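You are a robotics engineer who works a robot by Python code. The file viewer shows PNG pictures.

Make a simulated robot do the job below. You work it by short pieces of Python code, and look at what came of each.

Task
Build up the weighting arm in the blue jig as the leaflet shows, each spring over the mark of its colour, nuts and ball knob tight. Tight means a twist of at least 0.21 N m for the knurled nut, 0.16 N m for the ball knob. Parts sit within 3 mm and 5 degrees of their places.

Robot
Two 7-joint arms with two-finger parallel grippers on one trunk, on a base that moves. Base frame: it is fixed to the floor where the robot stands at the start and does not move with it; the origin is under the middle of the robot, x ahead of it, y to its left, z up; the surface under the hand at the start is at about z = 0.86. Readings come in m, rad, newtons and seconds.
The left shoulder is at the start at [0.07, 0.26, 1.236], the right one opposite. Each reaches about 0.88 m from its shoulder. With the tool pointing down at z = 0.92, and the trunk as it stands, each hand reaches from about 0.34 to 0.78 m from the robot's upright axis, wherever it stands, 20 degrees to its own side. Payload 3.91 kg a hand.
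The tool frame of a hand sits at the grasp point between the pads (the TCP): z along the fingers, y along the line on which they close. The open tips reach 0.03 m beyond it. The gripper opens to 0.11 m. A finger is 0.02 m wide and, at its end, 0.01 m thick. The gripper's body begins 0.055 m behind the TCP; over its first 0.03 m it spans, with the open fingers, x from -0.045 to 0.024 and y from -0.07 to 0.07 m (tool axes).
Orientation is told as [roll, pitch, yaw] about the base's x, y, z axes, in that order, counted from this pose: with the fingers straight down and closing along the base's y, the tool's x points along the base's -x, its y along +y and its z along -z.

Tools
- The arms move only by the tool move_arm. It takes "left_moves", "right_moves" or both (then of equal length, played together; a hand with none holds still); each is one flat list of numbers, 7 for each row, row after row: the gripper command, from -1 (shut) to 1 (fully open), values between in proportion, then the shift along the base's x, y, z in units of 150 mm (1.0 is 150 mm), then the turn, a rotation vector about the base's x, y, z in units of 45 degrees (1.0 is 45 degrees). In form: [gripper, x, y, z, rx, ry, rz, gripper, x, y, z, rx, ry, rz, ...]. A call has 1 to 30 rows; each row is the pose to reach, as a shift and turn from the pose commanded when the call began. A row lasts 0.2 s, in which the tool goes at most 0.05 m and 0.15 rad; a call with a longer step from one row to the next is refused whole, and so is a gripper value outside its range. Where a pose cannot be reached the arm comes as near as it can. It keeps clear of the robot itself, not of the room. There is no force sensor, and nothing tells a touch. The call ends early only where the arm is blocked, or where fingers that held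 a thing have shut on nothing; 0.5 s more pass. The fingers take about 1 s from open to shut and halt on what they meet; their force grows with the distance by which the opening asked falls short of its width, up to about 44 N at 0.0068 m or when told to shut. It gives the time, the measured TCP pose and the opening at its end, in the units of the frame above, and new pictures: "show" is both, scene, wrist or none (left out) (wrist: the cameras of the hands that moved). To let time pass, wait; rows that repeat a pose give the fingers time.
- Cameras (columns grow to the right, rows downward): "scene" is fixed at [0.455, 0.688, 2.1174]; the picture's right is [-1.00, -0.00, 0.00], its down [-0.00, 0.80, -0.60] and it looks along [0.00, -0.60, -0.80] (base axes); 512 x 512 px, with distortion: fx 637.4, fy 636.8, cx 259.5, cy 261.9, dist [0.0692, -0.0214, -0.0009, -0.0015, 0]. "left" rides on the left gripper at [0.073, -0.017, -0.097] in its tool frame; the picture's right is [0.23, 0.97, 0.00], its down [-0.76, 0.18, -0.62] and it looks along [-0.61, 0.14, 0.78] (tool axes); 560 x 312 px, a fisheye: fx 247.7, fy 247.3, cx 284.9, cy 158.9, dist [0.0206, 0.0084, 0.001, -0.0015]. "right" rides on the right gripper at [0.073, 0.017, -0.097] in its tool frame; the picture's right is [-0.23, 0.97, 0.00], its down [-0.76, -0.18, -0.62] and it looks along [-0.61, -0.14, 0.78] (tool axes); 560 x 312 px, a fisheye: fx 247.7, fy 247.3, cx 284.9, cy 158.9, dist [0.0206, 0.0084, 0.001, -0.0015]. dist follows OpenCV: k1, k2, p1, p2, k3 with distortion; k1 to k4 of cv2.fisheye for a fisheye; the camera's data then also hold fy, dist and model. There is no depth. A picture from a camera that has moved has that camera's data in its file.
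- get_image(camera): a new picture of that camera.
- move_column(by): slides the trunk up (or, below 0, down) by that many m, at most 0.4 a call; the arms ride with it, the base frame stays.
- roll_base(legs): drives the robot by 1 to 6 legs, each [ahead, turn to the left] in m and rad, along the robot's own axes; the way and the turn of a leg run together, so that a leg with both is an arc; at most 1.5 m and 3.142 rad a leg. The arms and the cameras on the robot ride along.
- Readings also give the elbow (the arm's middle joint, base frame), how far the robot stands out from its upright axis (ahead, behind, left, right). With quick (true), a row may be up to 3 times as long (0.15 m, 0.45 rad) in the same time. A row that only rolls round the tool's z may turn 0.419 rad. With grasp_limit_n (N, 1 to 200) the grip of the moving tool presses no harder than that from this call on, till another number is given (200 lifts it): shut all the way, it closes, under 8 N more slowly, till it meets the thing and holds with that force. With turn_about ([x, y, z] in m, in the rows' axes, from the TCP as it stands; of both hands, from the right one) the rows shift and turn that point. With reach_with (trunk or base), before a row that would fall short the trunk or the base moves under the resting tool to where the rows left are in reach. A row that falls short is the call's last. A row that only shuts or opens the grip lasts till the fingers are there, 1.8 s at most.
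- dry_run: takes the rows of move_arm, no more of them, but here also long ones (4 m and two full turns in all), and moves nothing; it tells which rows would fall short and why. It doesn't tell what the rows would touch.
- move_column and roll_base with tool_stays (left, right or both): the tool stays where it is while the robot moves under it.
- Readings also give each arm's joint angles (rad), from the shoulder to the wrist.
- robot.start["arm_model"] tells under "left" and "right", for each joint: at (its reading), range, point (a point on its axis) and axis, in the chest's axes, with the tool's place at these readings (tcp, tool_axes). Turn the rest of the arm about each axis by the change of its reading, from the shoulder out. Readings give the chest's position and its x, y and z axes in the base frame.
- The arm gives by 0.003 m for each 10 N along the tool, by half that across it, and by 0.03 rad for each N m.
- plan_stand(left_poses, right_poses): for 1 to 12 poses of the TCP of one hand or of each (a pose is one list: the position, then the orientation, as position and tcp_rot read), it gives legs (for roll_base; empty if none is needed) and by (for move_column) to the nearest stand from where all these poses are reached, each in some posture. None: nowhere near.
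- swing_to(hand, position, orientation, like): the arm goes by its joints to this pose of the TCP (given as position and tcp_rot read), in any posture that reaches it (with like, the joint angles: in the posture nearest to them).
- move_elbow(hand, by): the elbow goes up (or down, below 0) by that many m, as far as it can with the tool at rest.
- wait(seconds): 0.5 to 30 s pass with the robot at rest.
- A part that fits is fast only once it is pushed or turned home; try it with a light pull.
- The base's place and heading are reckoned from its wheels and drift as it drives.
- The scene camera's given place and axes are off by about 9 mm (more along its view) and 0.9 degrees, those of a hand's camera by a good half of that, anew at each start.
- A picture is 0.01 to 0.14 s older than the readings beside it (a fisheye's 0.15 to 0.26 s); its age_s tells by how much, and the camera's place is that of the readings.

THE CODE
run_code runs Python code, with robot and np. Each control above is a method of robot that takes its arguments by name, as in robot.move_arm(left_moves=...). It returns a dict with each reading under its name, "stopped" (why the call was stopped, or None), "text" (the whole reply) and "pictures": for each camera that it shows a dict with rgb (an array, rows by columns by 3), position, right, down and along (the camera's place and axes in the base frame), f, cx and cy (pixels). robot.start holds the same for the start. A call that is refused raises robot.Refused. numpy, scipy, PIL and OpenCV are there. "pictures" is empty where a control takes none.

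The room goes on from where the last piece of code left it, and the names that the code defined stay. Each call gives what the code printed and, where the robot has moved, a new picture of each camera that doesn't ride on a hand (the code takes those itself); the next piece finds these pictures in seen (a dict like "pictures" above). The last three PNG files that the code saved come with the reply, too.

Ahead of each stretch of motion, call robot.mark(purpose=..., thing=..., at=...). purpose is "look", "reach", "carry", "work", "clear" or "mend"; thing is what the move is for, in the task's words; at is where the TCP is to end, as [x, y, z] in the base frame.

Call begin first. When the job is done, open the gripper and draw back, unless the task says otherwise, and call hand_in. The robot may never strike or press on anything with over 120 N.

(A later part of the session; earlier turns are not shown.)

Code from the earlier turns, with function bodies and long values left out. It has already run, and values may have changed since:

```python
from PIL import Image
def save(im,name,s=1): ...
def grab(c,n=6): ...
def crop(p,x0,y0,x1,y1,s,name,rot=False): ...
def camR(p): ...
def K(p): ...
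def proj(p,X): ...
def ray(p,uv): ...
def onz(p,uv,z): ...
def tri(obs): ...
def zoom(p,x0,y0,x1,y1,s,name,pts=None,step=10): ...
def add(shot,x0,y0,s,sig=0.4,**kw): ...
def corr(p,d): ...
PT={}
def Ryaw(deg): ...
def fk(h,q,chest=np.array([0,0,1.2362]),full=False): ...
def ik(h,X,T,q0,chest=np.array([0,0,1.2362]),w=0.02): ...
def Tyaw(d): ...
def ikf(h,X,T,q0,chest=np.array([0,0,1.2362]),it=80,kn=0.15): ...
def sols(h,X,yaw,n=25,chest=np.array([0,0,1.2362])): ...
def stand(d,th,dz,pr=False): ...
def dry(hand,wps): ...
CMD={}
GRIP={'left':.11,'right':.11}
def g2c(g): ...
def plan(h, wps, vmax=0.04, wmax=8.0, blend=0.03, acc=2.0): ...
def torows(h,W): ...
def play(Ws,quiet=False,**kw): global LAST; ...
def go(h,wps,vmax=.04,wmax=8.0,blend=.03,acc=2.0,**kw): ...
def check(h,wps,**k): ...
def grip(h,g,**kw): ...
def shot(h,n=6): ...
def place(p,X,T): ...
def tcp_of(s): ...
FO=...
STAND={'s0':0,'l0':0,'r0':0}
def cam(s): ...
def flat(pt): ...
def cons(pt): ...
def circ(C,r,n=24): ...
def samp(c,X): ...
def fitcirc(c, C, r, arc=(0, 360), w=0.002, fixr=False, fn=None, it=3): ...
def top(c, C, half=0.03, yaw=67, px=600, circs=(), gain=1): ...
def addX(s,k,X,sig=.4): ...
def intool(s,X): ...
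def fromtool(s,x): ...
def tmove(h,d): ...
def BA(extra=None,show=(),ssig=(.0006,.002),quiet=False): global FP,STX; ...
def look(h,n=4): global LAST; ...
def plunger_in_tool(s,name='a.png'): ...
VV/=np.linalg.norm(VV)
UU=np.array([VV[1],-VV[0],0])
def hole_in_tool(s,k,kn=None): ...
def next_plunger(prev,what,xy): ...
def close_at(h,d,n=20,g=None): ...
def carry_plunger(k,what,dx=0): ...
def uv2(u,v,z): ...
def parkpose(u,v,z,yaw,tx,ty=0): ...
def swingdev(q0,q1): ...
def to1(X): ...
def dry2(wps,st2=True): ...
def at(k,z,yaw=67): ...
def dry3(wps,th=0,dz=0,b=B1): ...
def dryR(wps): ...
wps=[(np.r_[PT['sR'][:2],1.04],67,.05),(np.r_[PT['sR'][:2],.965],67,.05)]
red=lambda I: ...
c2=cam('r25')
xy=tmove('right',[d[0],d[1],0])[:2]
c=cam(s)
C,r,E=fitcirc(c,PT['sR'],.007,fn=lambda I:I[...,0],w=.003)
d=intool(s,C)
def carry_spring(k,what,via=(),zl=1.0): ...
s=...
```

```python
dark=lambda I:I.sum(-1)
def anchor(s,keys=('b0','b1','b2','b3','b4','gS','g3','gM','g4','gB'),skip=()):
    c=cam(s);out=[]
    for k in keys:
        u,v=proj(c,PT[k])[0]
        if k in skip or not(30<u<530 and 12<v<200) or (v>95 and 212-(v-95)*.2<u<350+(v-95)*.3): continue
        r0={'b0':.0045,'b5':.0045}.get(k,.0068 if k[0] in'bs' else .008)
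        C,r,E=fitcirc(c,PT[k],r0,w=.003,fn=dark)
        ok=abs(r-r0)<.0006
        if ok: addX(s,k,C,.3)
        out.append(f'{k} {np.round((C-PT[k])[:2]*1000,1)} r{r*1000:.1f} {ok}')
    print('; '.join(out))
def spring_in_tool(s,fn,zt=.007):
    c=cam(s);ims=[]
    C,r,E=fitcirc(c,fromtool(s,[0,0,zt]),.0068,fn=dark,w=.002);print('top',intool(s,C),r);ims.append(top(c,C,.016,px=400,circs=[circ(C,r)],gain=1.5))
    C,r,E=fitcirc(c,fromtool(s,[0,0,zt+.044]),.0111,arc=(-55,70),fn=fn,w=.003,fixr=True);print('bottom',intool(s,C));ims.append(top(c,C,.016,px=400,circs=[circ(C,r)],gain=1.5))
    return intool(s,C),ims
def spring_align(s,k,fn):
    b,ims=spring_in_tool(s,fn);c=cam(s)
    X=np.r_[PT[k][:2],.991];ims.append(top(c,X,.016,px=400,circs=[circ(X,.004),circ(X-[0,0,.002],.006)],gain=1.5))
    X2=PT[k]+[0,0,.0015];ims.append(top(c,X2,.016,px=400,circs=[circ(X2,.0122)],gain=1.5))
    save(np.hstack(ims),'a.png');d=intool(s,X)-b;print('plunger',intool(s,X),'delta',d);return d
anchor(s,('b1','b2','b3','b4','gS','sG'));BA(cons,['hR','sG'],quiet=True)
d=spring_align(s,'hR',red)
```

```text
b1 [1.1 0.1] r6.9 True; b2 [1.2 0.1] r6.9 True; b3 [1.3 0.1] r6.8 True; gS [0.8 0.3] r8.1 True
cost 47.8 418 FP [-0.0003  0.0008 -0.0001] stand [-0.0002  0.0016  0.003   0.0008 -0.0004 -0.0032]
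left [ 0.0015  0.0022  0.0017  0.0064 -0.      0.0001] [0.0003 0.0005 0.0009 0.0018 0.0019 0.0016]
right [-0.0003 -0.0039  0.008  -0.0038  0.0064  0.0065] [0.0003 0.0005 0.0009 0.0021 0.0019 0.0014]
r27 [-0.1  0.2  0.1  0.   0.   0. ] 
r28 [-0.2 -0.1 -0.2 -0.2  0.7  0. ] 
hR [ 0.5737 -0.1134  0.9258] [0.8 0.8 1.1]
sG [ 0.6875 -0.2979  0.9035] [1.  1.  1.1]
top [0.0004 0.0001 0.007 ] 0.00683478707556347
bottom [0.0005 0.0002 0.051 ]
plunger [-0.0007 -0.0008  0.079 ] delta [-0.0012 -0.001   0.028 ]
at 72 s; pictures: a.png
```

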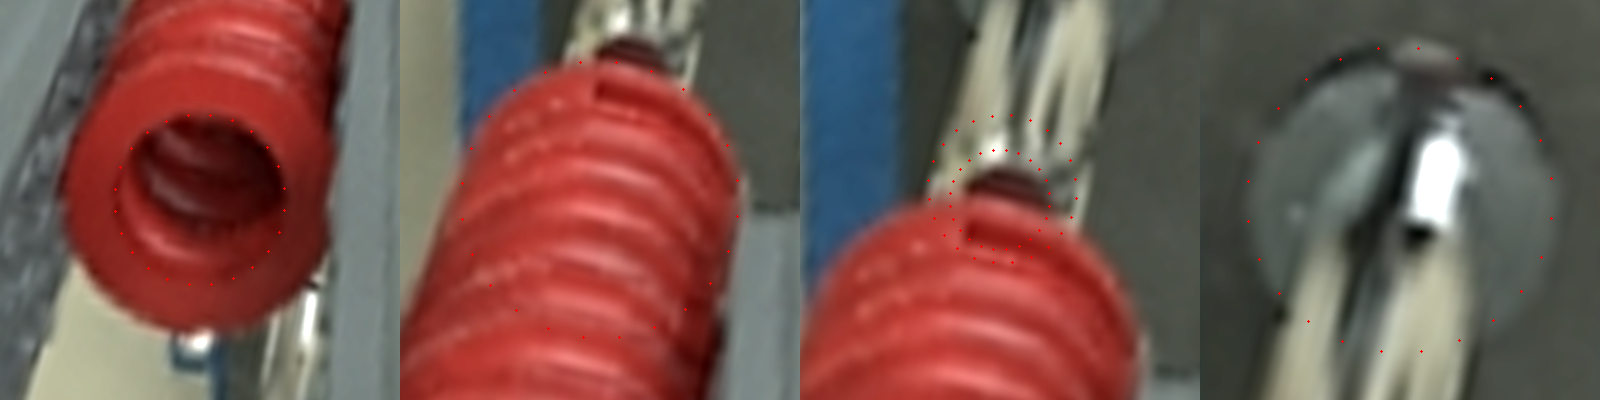

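```python
def descend(h,dxy,dzs,**kw):
    return play({h:np.array([np.r_[tmove(h,[dxy[0],dxy[1],dz]),CMD[h][1],GRIP[h]] for dz in dzs])},**kw)
SPD=[.008,.018,.025,.029,.033,.039,.049,.061,.073,.082,.087,.0895]
descend('right',(-.0012,-.0006),SPD)
s=look('right');c=cam(s);b,ims=spring_in_tool(s,red)
zoom(c,180,0,400,200,4,'a.png',proj(c,circ(PT['hR'],.012)))
sl=shot('left');zoom(cam(sl),380,20,520,170,6,'b.png')
```

```text
right t 75.0 cmd [ 0.5741 -0.1126  0.9805] 67.0 err mm [-1.3 -0.7  2.5] rot [ 0.17  0.   66.75] gap 0.022 q [1.59, 0.182, -2.026, 1.508, -1.121, 0.049, 1.735] chest z 1.355
shot r29
top [0.0002 0.0008 0.007 ] 0.007490584947953456
bottom [0.0015 0.0008 0.051 ]
shot l30
at 76 s; pictures: scene, a.png, b.png
```

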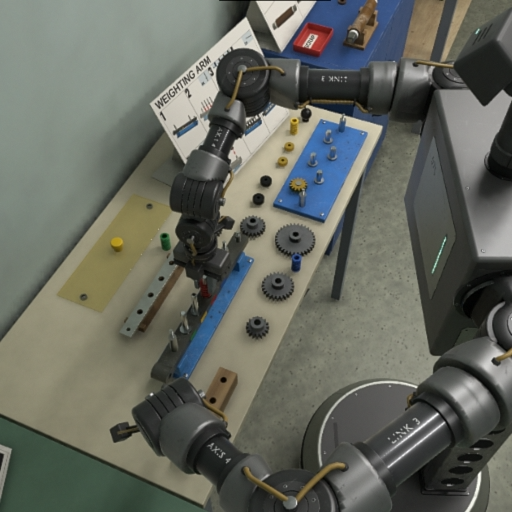

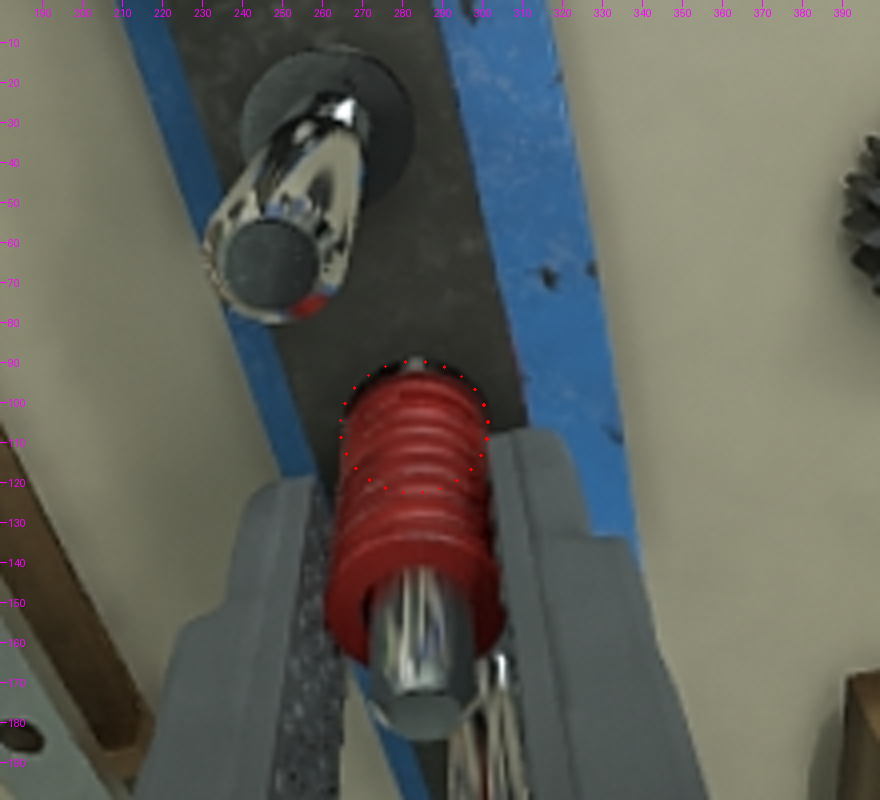

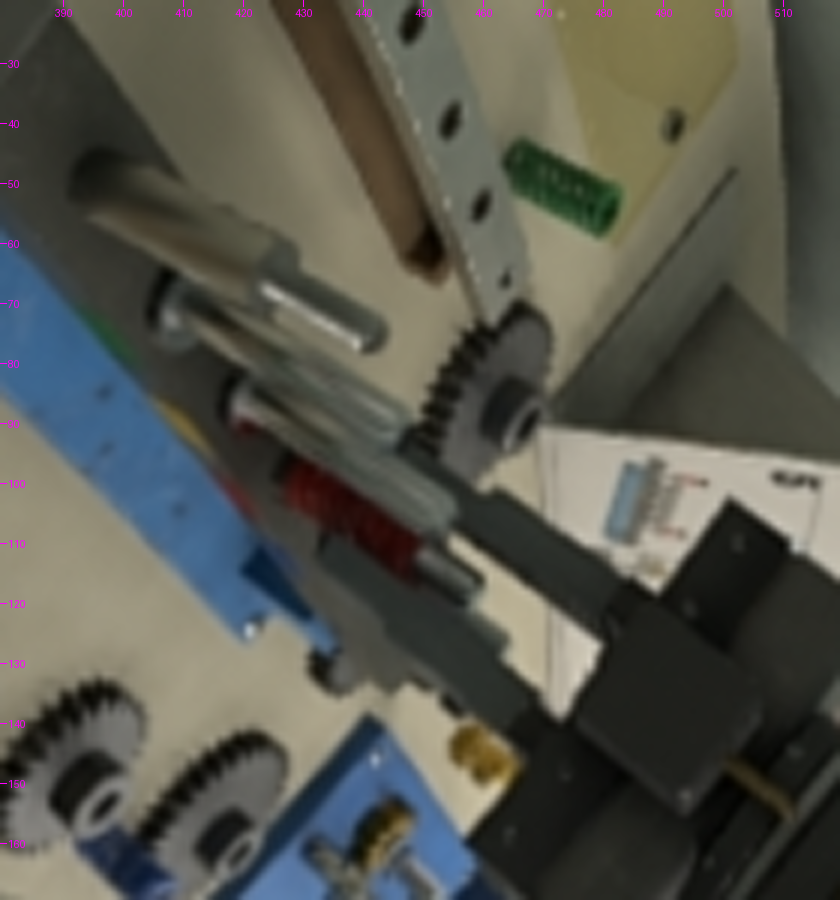

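```python
add('r29',180,0,4,sig=.4,tB=(271,265));add('r28',200,0,6,sig=.3,tB=(388,171))
def release_and_reach(prev,what,wps,g=.044,blend=.04,vmax=.045):
    X=CMD['right'][0]
    robot.mark(purpose='clear',thing=prev,at=[*map(float,X[:2]),1.06])
    grip('right',g)
    s=shot('right',2);zoom(cam(s),200,60,380,200,3,'b.png')
    assert check('right',wps,vmax=vmax,blend=blend)
    robot.mark(purpose='reach',thing=what,at=[*map(float,wps[-1][0])])
    go('right',wps,vmax=vmax,blend=blend)
    return look('right')
def spring_at(s,k):
    c=cam(s);C,r,E=fitcirc(c,PT[k],.0068,fn=dark,w=.003);addX(s,k,C,.3);d=intool(s,C);print(d,r)
    zoom(c,200,60,380,200,4,'a.png',proj(c,circ(C,r)));save(c['rgb'],'c.png',2);return d
xy=PT['sY'][:2]
s=release_and_reach('red spring','yellow spring',[(np.r_[CMD['right'][0][:2],1.075],),(np.array([.48,-.32,1.07]),),(np.r_[xy,.99],),(np.r_[xy,.909],)],blend=[.035,.1,.045])
d=spring_at(s,'sY')
```

```text
right t 76.3 cmd [ 0.5741 -0.1126  0.9805] 67.0 err mm [-0.4 -0.8 -0.3] rot [ 0.17  0.11 66.75] gap 0.0444 q [1.588, 0.182, -2.026, 1.506, -1.121, 0.047, 1.735] chest z 1.3544
shot r31
20 every row is in reach
right t 80.9 cmd [ 0.3616 -0.7233  0.909 ] 67.0 err mm [-2.   0.8  0.3] rot [ 0.17  0.   66.75] gap 0.0444 q [1.436, 1.389, -2.22, 1.234, -0.815, 0.211, 0.34] chest z 1.3555
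shot r32
[-0.0002 -0.0004  0.0052] 0.006827832628534344
at 81 s; pictures: scene, b.png, a.png, c.png
```

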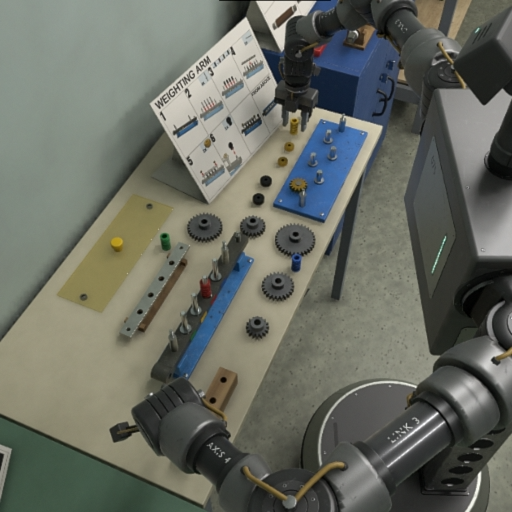

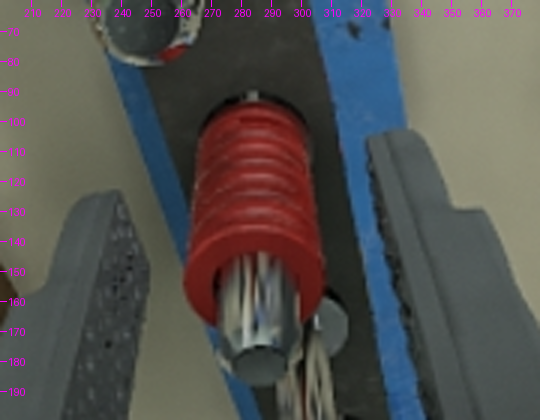

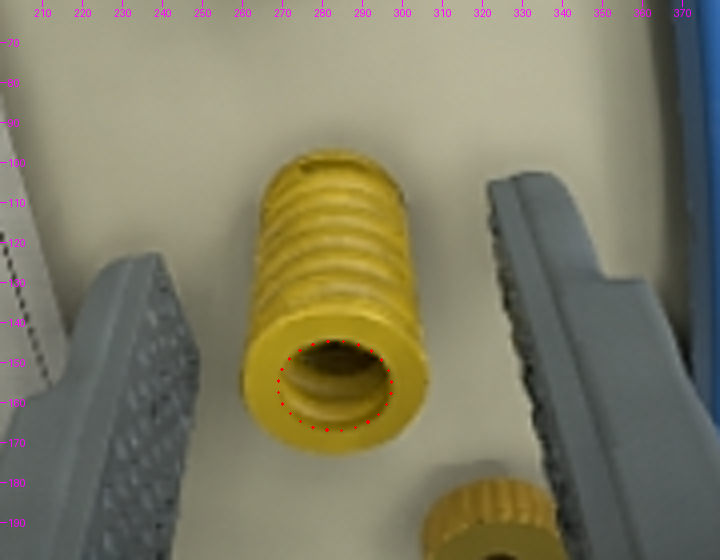

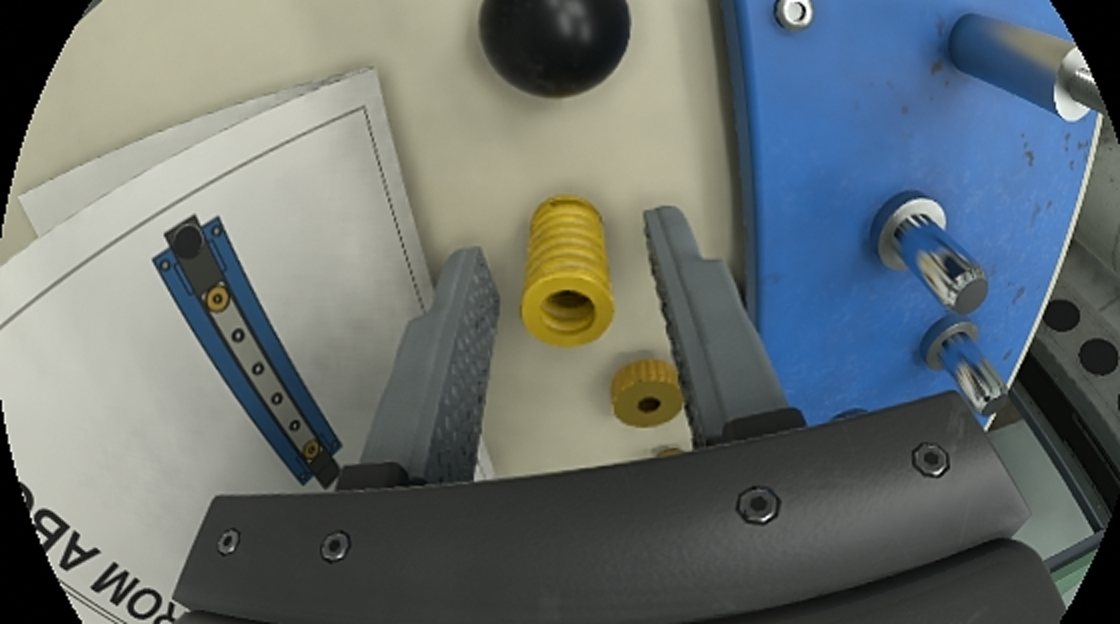

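```python
c=cam(s);C,r,E=fitcirc(c,onz(c,(324.3,201.6),PT['nA'][2]),.004,fn=dark);print(C,r,C-PT['nA']);addX(s,'nA',C,.4);add(s,0,0,2,sig=.6,psF=(795,12))
grip('right',0,grasp_limit_n=15)
s=carry_spring('hY','yellow spring onto the plunger at the yellow mark',[(np.array([.48,-.33,1.09]),)],zl=.99)
anchor(s,('b1','b2','b3','b4','gS'));BA(cons,['hY','tB','nA','nB'],quiet=True)
yel=lambda I:I[...,2]-I[...,0]
def spring_align(s,k,fn,zt=.006):
    b,ims=spring_in_tool(s,fn,zt);c=cam(s)
    X=np.r_[PT[k][:2],.9925];ims.append(top(c,X,.016,px=400,circs=[circ(X,.004),circ(X-[0,0,.003],.006)],gain=1.5))
    X2=PT[k]+[0,0,.0015];ims.append(top(c,X2,.016,px=400,circs=[circ(X2,.0122)],gain=1.5))
    save(np.hstack(ims),'a.png');d=intool(s,X)-b;print('plunger',intool(s,X),'delta',d);return d
d=spring_align(s,'hY',yel)
```

```text
[ 0.3759 -0.6527  0.8752] 0.0042365395395937405 [-0.0007  0.0001  0.    ]
right t 83.6 cmd [ 0.3616 -0.7233  0.909 ] 67.0 err mm [-2.5  0.8  1.2] rot [ 0.23  0.   66.75] gap 0.0217 q [1.431, 1.388, -2.217, 1.234, -0.813, 0.211, 0.342] chest z 1.3555
20 every row is in reach
right t 88.2 cmd [ 0.5932 -0.0674  1.07  ] 67.0 err mm [ 0.  -0.1  0.2] rot [ 0.23  0.11 66.63] gap 0.0217 q [1.749, 0.079, -1.977, 1.442, -1.204, 0.229, 1.772] chest z 1.3546
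shot r33
b2 [-0.   0.5] r6.8 True; b3 [-0.1  0.4] r6.9 True; b4 [0.2 0.4] r6.9 True
cost 48.6 431 FP [-0.0003  0.0008 -0.0001] stand [-0.0002  0.0016  0.003   0.0007 -0.0003 -0.0031]
left [ 0.0015  0.0022  0.0018  0.0064 -0.0001  0.0002] [0.0003 0.0005 0.0009 0.0018 0.0019 0.0016]
right [-0.0003 -0.0039  0.008  -0.0035  0.0066  0.0066] [0.0003 0.0005 0.0009 0.002  0.0018 0.0013]
r32 [ 0.1 -0.1  0.2 -0.1 -0.  -0.4] 
r33 [-0.  -0.1  0.  -0.5  0.1  0. ] 
hY [ 0.5931 -0.0672  0.9257] [0.7 0.6 1. ]
tB [ 0.5535 -0.1598  0.9944] [1.  0.7 4.8]
nA [ 0.3763 -0.6526  0.8752] [0.6 0.6 1.1]
nB [ 0.3954 -0.5933  0.8752] [0.6 0.7 1.1]
top [-0.001  -0.0002  0.006 ] 0.006887507335333846
bottom [-0.0005 -0.      0.05  ]
plunger [-0.0006  0.0001  0.0778] delta [-0.0001  0.0001  0.0278]
at 89 s; pictures: scene, c.png, a.png
```

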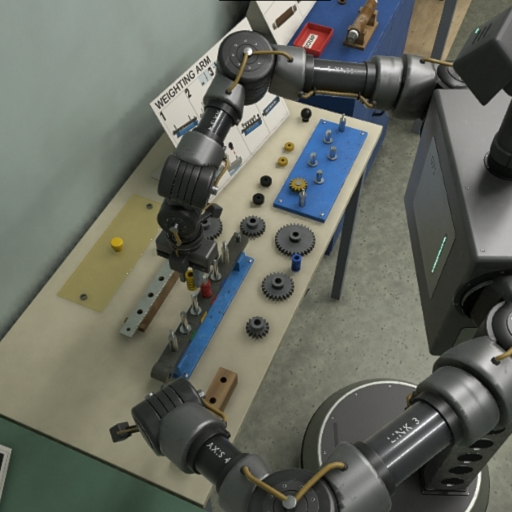

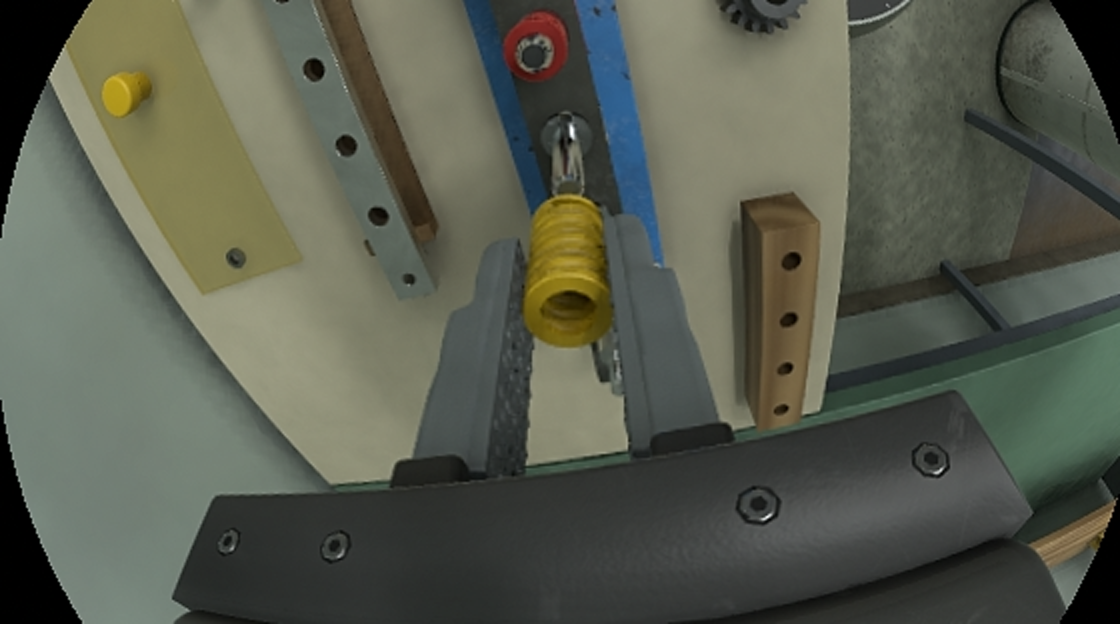

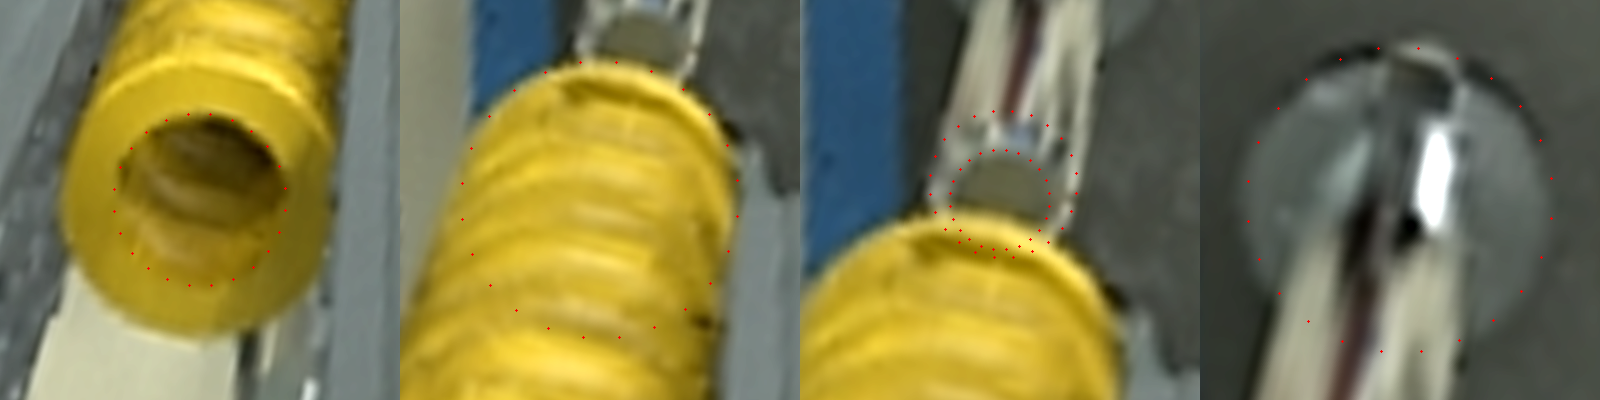

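```python
descend('right',(0,.0001),SPD)
s=look('right');c=cam(s);b,ims=spring_in_tool(s,yel,.006)
zoom(c,180,0,400,200,4,'a.png',proj(c,circ(PT['hY'],.012)))
```

```text
right t 91.4 cmd [ 0.5931 -0.0673  0.9805] 67.0 err mm [ 0.9 -0.5  0.3] rot [ 0.23  0.   66.63] gap 0.0217 q [1.58, 0.047, -2.039, 1.328, -1.119, 0.119, 1.71] chest z 1.3546
shot r34
top [-0.0007 -0.0001  0.006 ] 0.006854541112518113
bottom [ 0.0004 -0.0002  0.05  ]
at 92 s; pictures: scene, a.png
```

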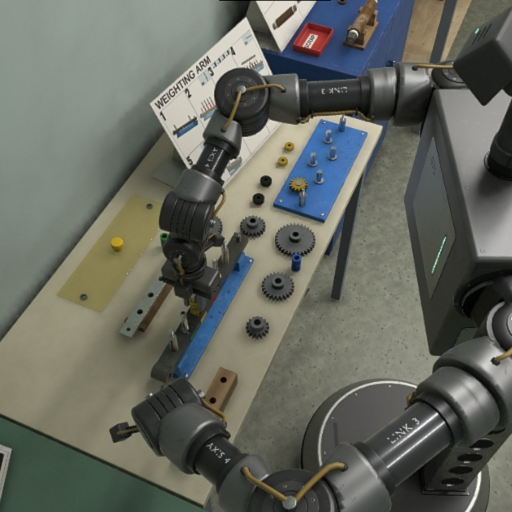

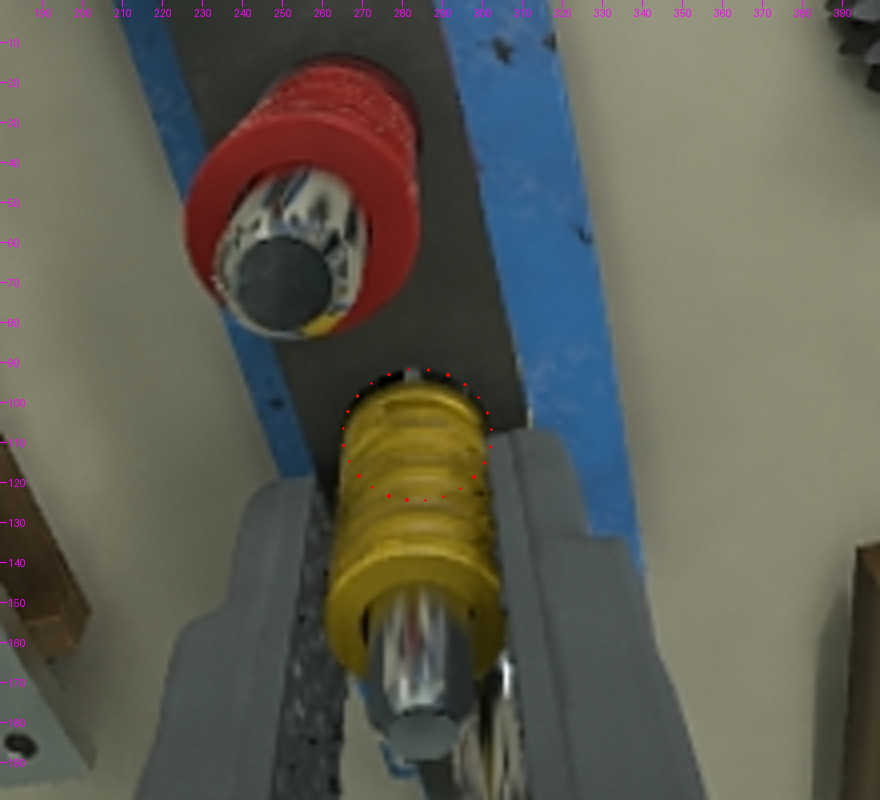

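```python
xy=PT['sB'][:2]
wps=[(np.r_[CMD['right'][0][:2],1.07],),(np.r_[xy,1.0],),(np.r_[xy,.909],)]
assert check('right',wps,blend=[.035,.045],vmax=.045)
s=release_and_reach('yellow spring','blue spring',wps,blend=[.035,.045])
d=spring_at(s,'sB')
```

```text
12 every row is in reach
right t 92.5 cmd [ 0.5931 -0.0673  0.9805] 67.0 err mm [ 1.1 -0.4  0.3] rot [ 0.23  0.   66.63] gap 0.0438 q [1.58, 0.047, -2.039, 1.328, -1.119, 0.12, 1.709] chest z 1.3546
shot r35
12 every row is in reach
right t 96.0 cmd [ 0.3676 -0.2362  0.909 ] 67.0 err mm [-2.2  0.2 -1.3] rot [ 0.23  0.   66.63] gap 0.0438 q [1.363, 0.553, -2.142, 2.211, -1.096, -0.532, 1.981] chest z 1.3559
shot r36
[ 0.0002 -0.001   0.0054] 0.005939360973825763
at 97 s; pictures: scene, b.png, a.png, c.png
```

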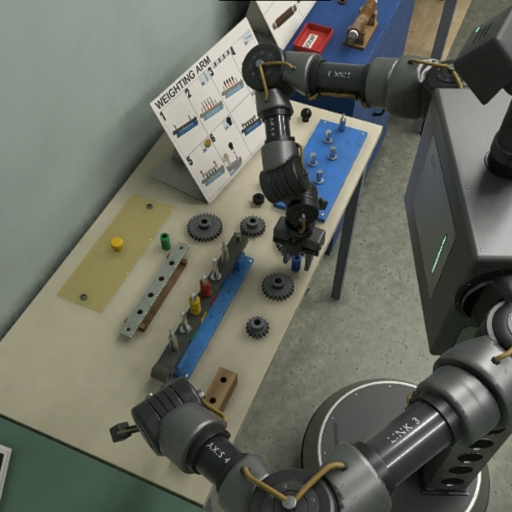

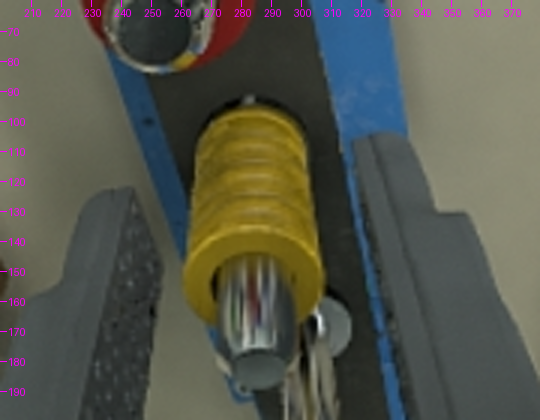

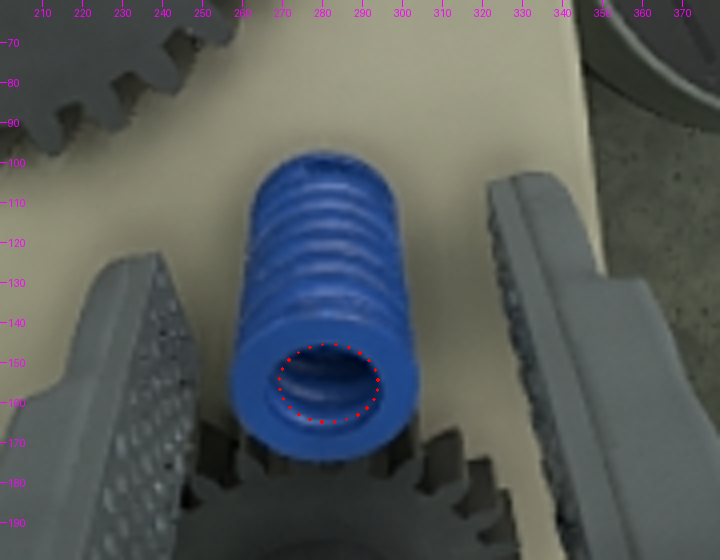

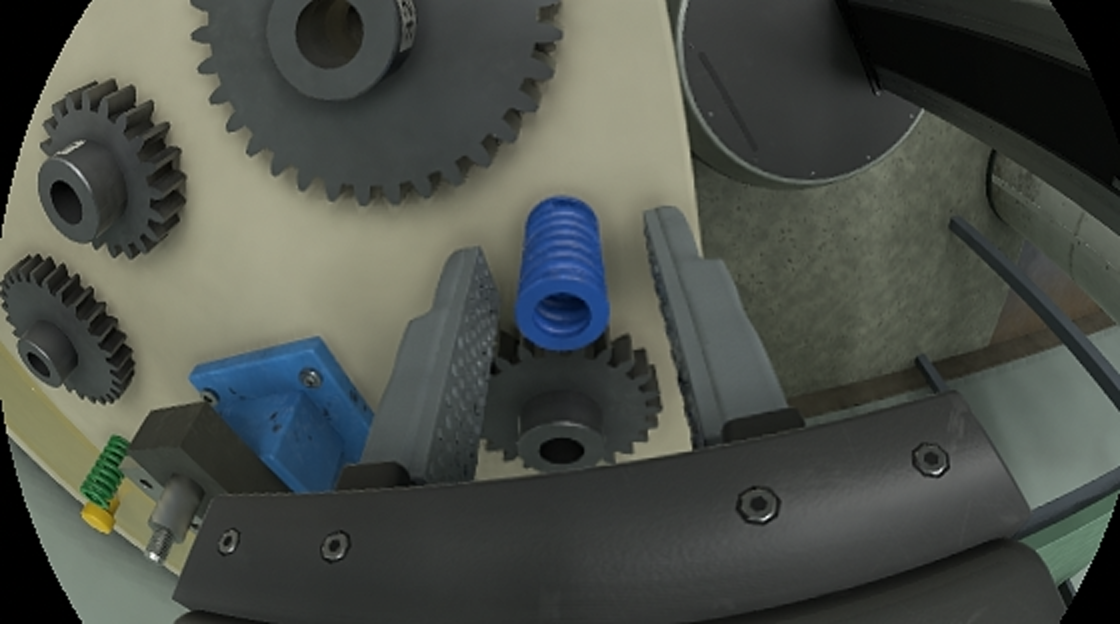

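```python
add(s,200,60,4,sB=(324,388));c=cam(s);print(intool(s,onz(c,(280.5,156.5),PT['sB'][2])))
zoom(c,50,220,130,300,10,'k.png',proj(c,circ(PT['stK'],.004)));anchor(s,('gB',))
close_at('right',[-.0003,-.0017,0],15)
s=carry_spring('hB','blue spring onto the plunger at the blue mark',zl=1.06)
anchor(s,('b0','b1','b2','b3','gS','g3','sG'));BA(cons,['hB','sG'],quiet=True)
blu=lambda I:I[...,0]-I[...,2]
d=spring_align(s,'hB',blu);Image.open('k.png').save('b.png')
```

```text
[-0.0002 -0.0017  0.0054]
gB [ 0.9 -0.7] r8.3 True
right t 99.1 cmd [ 0.3693 -0.2366  0.909 ] 67.0 err mm [-1.2 -0.1 -2. ] rot [-0.11 -0.06 66.75] gap 0.0223 q [1.363, 0.557, -2.14, 2.21, -1.096, -0.536, 1.976] chest z 1.3559
10 every row is in reach
right t 101.6 cmd [ 0.5541 -0.1592  1.07  ] 67.0 err mm [-1.5 -2.1  0.6] rot [ 0.   -0.06 66.86] gap 0.0223 q [1.78, 0.344, -1.981, 1.78, -1.199, 0.122, 1.822] chest z 1.3548
shot r37
b0 [-0.  -0.1] r4.7 True; b1 [-0.1 -0.3] r6.8 True; b2 [ 0.  -0.5] r6.8 True; gS [ 0.2 -1.1] r8.0 True; sG [ 0.6 -0. ] r6.8 True
cost 50.4 445 FP [-0.0003  0.0008 -0.0001] stand [-0.0002  0.0016  0.0032  0.0009 -0.0005 -0.0032]
left [ 0.0015  0.0022  0.0018  0.0065 -0.0001  0.0002] [0.0003 0.0005 0.0009 0.0018 0.0019 0.0016]
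right [-0.0002 -0.0039  0.008  -0.0038  0.0059  0.007 ] [0.0003 0.0005 0.0009 0.0019 0.0017 0.0012]
r36 [-0.3  0.3 -0.3  0.5  0.1 -0.3] 
r37 [-0.   0.1  0.4  0.6  0.3 -0.7] 
hB [ 0.5543 -0.1595  0.9257] [0.5 0.6 1. ]
sG [ 0.6879 -0.2979  0.9034] [0.7 0.7 1. ]
top [-0.0009 -0.0003  0.006 ] 0.007025580122387105
bottom [-0.0002 -0.      0.05  ]
plunger [-0.0009 -0.0006  0.0784] delta [-0.0007 -0.0005  0.0284]
at 102 s; pictures: scene, c.png, a.png, b.png
```

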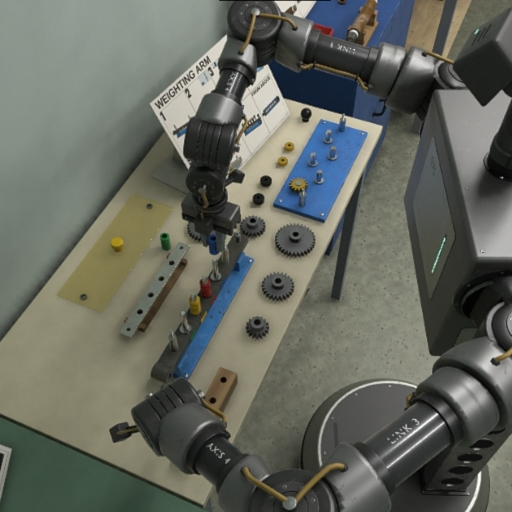

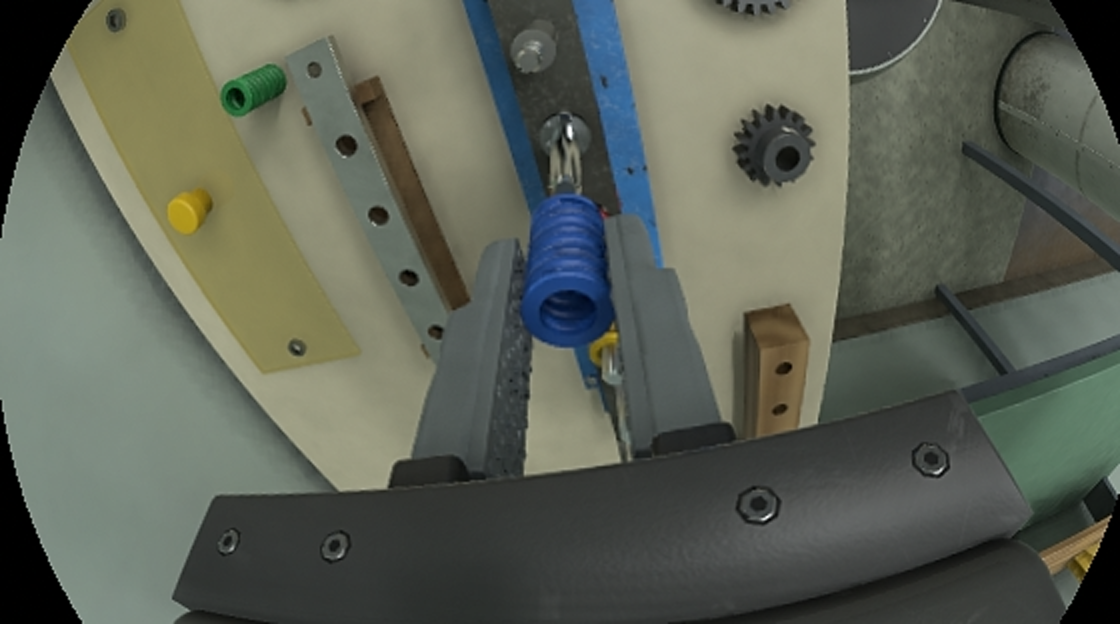

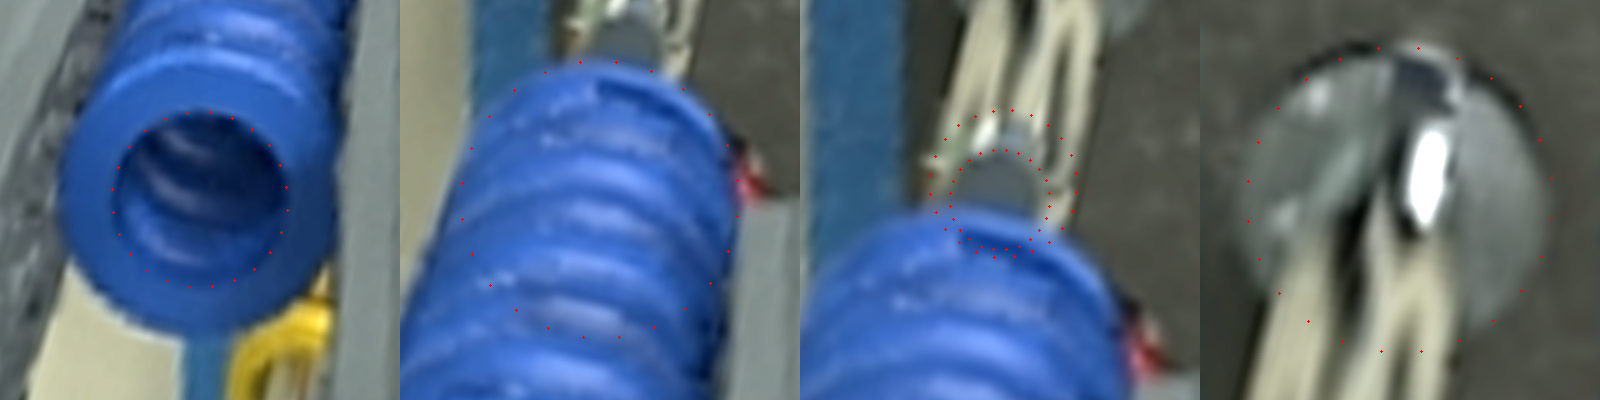

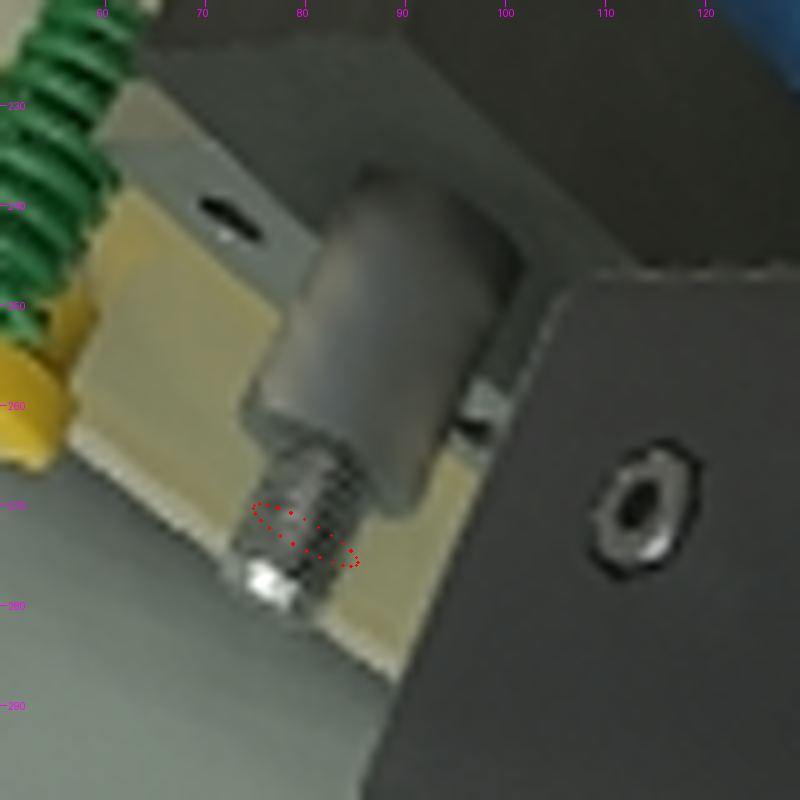

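```python
add('r36',50,220,10,sig=.5,stK=(266,592),shK=(327,465))
descend('right',(-.0006,-.0005),SPD)
s=look('right');c=cam(s);b,ims=spring_in_tool(s,blu,.006)
zoom(c,180,0,400,200,5,'a.png',proj(c,np.r_[circ(PT['hB'],.012),circ(PT['stR'],.004)]))
Cb=PT['b0']+.02*VV+.02*UU
save(np.hstack([top(cam('r37'),Cb,.06,67.2,600,circs=[circ(np.r_[PT['sG'][:2],Cb[2]],.011)]),top(cam('l20'),(PT['b2']+PT['b3'])/2,.06,67.2,600)]),'b.png')
```

```text
right t 104.7 cmd [ 0.5548 -0.1589  0.9805] 67.0 err mm [ 0.3 -0.8 -0.7] rot [-0.11 -0.06 66.86] gap 0.0223 q [1.609, 0.305, -2.059, 1.663, -1.093, -0.007, 1.751] chest z 1.3552
shot r38
top [-0.0006 -0.0002  0.006 ] 0.00690851848860039
bottom [ 0.0019 -0.      0.05  ]
at 105 s; pictures: scene, a.png, b.png
```

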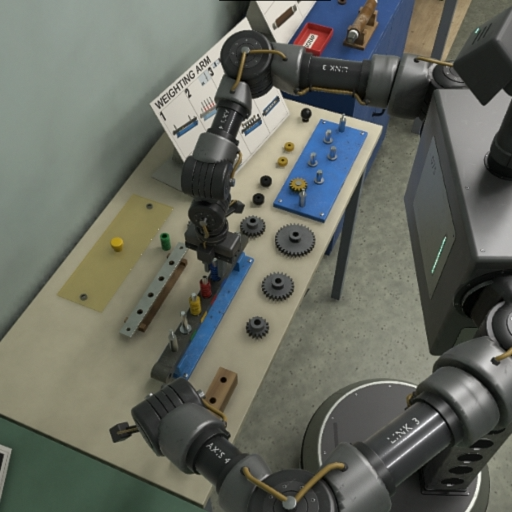

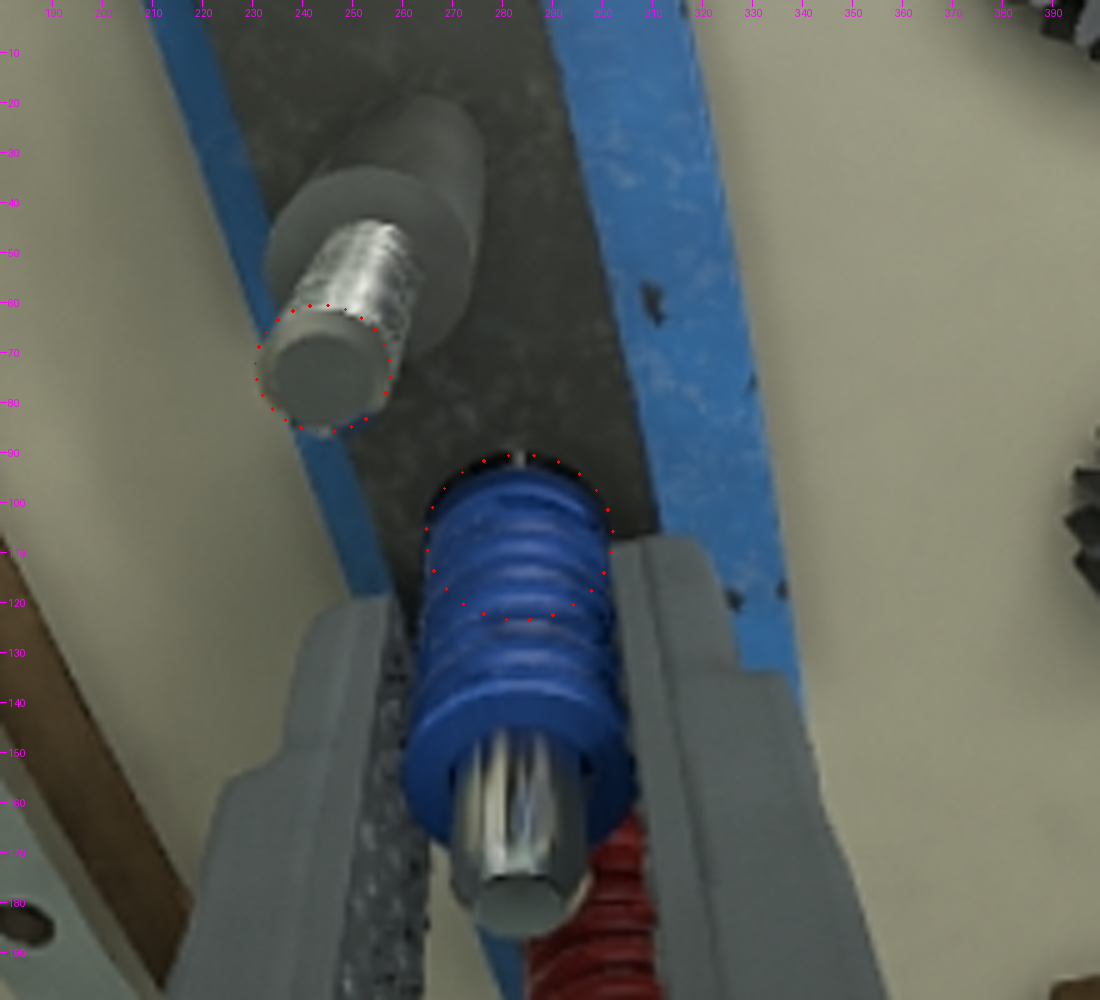

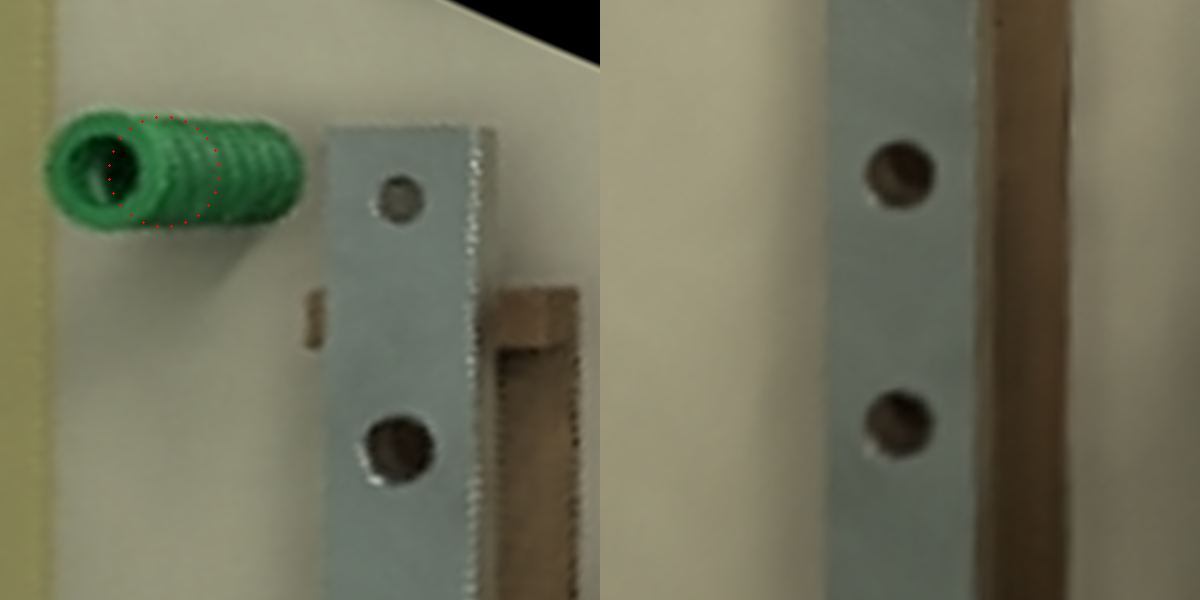

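```python
add('r38',180,0,5,sig=.4,stR=(322,381),shR=(369,265))
xy=PT['sG'][:2]+[.0005,0]
wps=[(np.r_[CMD['right'][0][:2],1.075],),(np.r_[xy,1.02],),(np.r_[xy,.912],)]
assert check('right',wps,blend=[.035,.045],vmax=.035)
s=release_and_reach('blue spring','green spring',wps,g=.033,blend=[.035,.045],vmax=.035)
d=spring_at(s,'sG')
```

```text
13 every row is in reach
right t 105.8 cmd [ 0.5548 -0.1589  0.9805] 67.0 err mm [ 0.5 -0.7 -0.7] rot [-0.11 -0.06 66.86] gap 0.0334 q [1.609, 0.305, -2.059, 1.662, -1.093, -0.007, 1.751] chest z 1.3552
shot r39
13 every row is in reach
right t 108.8 cmd [ 0.6884 -0.2979  0.912 ] 67.0 err mm [-0.1  0.1 -1.2] rot [ 0.   -0.06 66.86] gap 0.0334 q [1.433, 0.26, -2.206, 0.784, -0.974, 0.351, 1.079] chest z 1.3551
shot r40
[0.0001 0.0004 0.0085] 0.006887893119184901
at 109 s; pictures: scene, b.png, a.png, c.png
```

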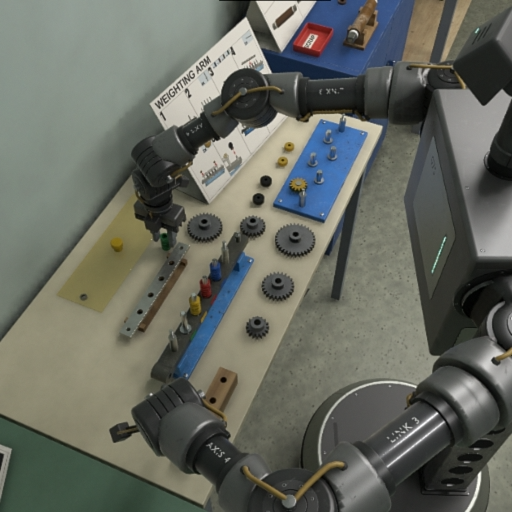

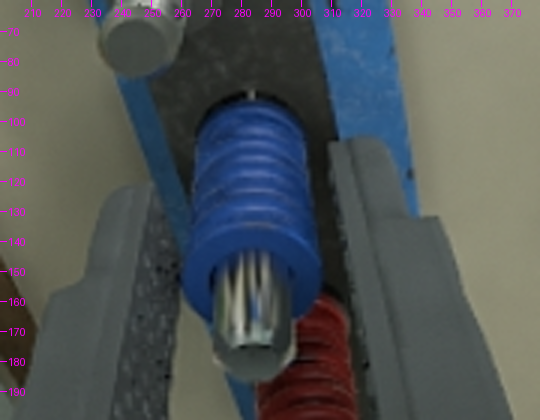

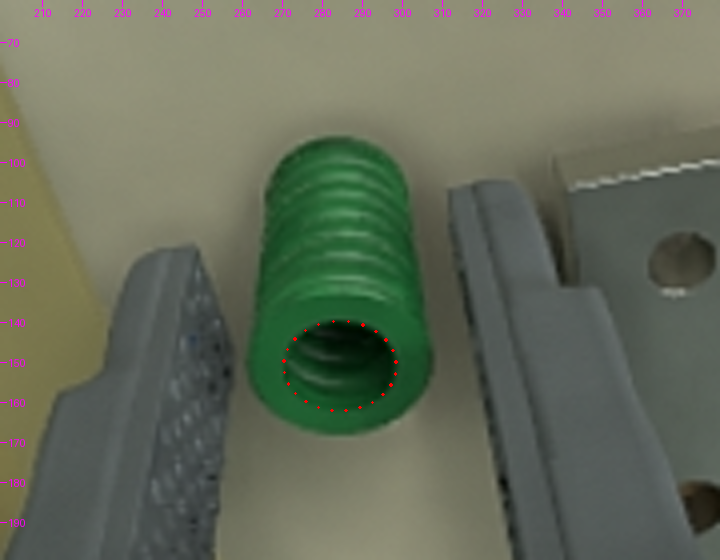

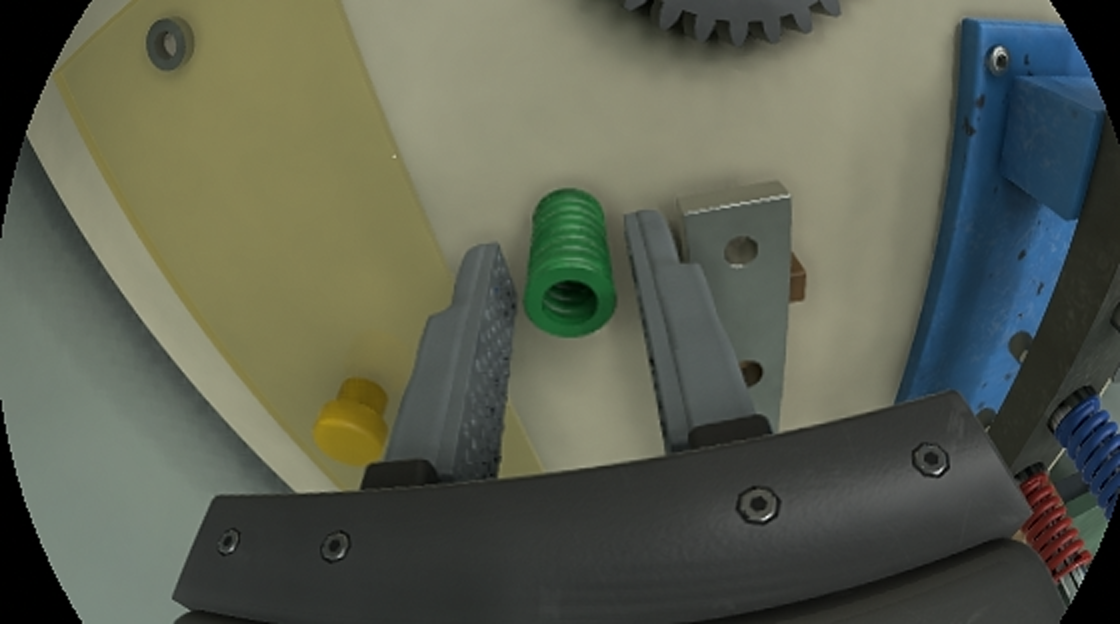

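```python
add(s,200,60,4,sig=.4,b0=(682,261))
grip('right',0,grasp_limit_n=15)
s=carry_spring('hG','green spring onto the plunger at the green mark',zl=1.05)
anchor(s,('b3','b4','b5'));BA(cons,['hG','b0','b2','b3','b5','stL','stR','shR','shL','stK'],quiet=True)
grn=lambda I:I[...,0]-I[...,1]
d=spring_align(s,'hG',grn,.0085)
```

```text
right t 110.6 cmd [ 0.6884 -0.2979  0.912 ] 67.0 err mm [-0.  -0.3 -1.1] rot [ 0.   -0.06 66.86] gap 0.022 q [1.433, 0.26, -2.206, 0.782, -0.974, 0.351, 1.079] chest z 1.3551
12 every row is in reach
right t 113.6 cmd [ 0.6128 -0.0214  1.07  ] 67.0 err mm [ 0.2 -2.   0.6] rot [ 0.   -0.06 66.75] gap 0.0219 q [1.714, -0.061, -1.953, 1.208, -1.253, 0.271, 1.688] chest z 1.3551
shot r41
b3 [-0.6  0.4] r6.8 True; b4 [-0.5  0.3] r6.8 True; b5 [-0.7  0.4] r4.4 True
cost 56.7 461 FP [-0.0003  0.0008 -0.0001] stand [-0.0002  0.0015  0.003   0.0008 -0.0005 -0.003 ]
left [0.0015 0.0023 0.0017 0.0069 0.0003 0.0003] [0.0003 0.0005 0.0009 0.0017 0.0018 0.0016]
right [-0.0003 -0.004   0.008  -0.0041  0.0064  0.007 ] [0.0003 0.0005 0.0009 0.0017 0.0015 0.0012]
s0 [-0. -0. -0. -0. -0. -0.]  res stK [ 0.6 -1.9]
r40 [ 0.  -0.  -0.1  0.2  0.1 -0.3] 
r41 [ 0.2 -0.2  0.1 -0.6 -0.9 -0.1] 
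hG [ 0.6127 -0.0212  0.9257] [0.5 0.5 1. ]
b0 [ 0.6466 -0.2744  0.8872] [0.4 0.5 1. ]
b2 [ 0.6857 -0.1823  0.8873] [0.4 0.5 1. ]
b3 [ 0.7052 -0.1363  0.8872] [0.4 0.5 1. ]
b5 [ 0.7442 -0.0442  0.8872] [0.5 0.5 1. ]
stL [0.6322 0.0248 0.9989] [0.6 0.5 1.1]
stR [ 0.5348 -0.2054  0.999 ] [0.4 0.5 1.1]
shR [ 0.5347 -0.2054  0.9728] [0.4 0.5 1.6]
shL [0.6313 0.0245 0.9752] [1.7 0.6 2. ]
stK [ 0.5078 -0.2697  0.9561] [1.3 0.7 1.2]
top [-0.0007 -0.0002  0.0085] 0.006932405920037056
bottom [-0.0002 -0.0001  0.0525]
plunger [-0.0009  0.0011  0.0782] delta [-0.0006  0.0013  0.0257]
at 114 s; pictures: scene, c.png, a.png
```

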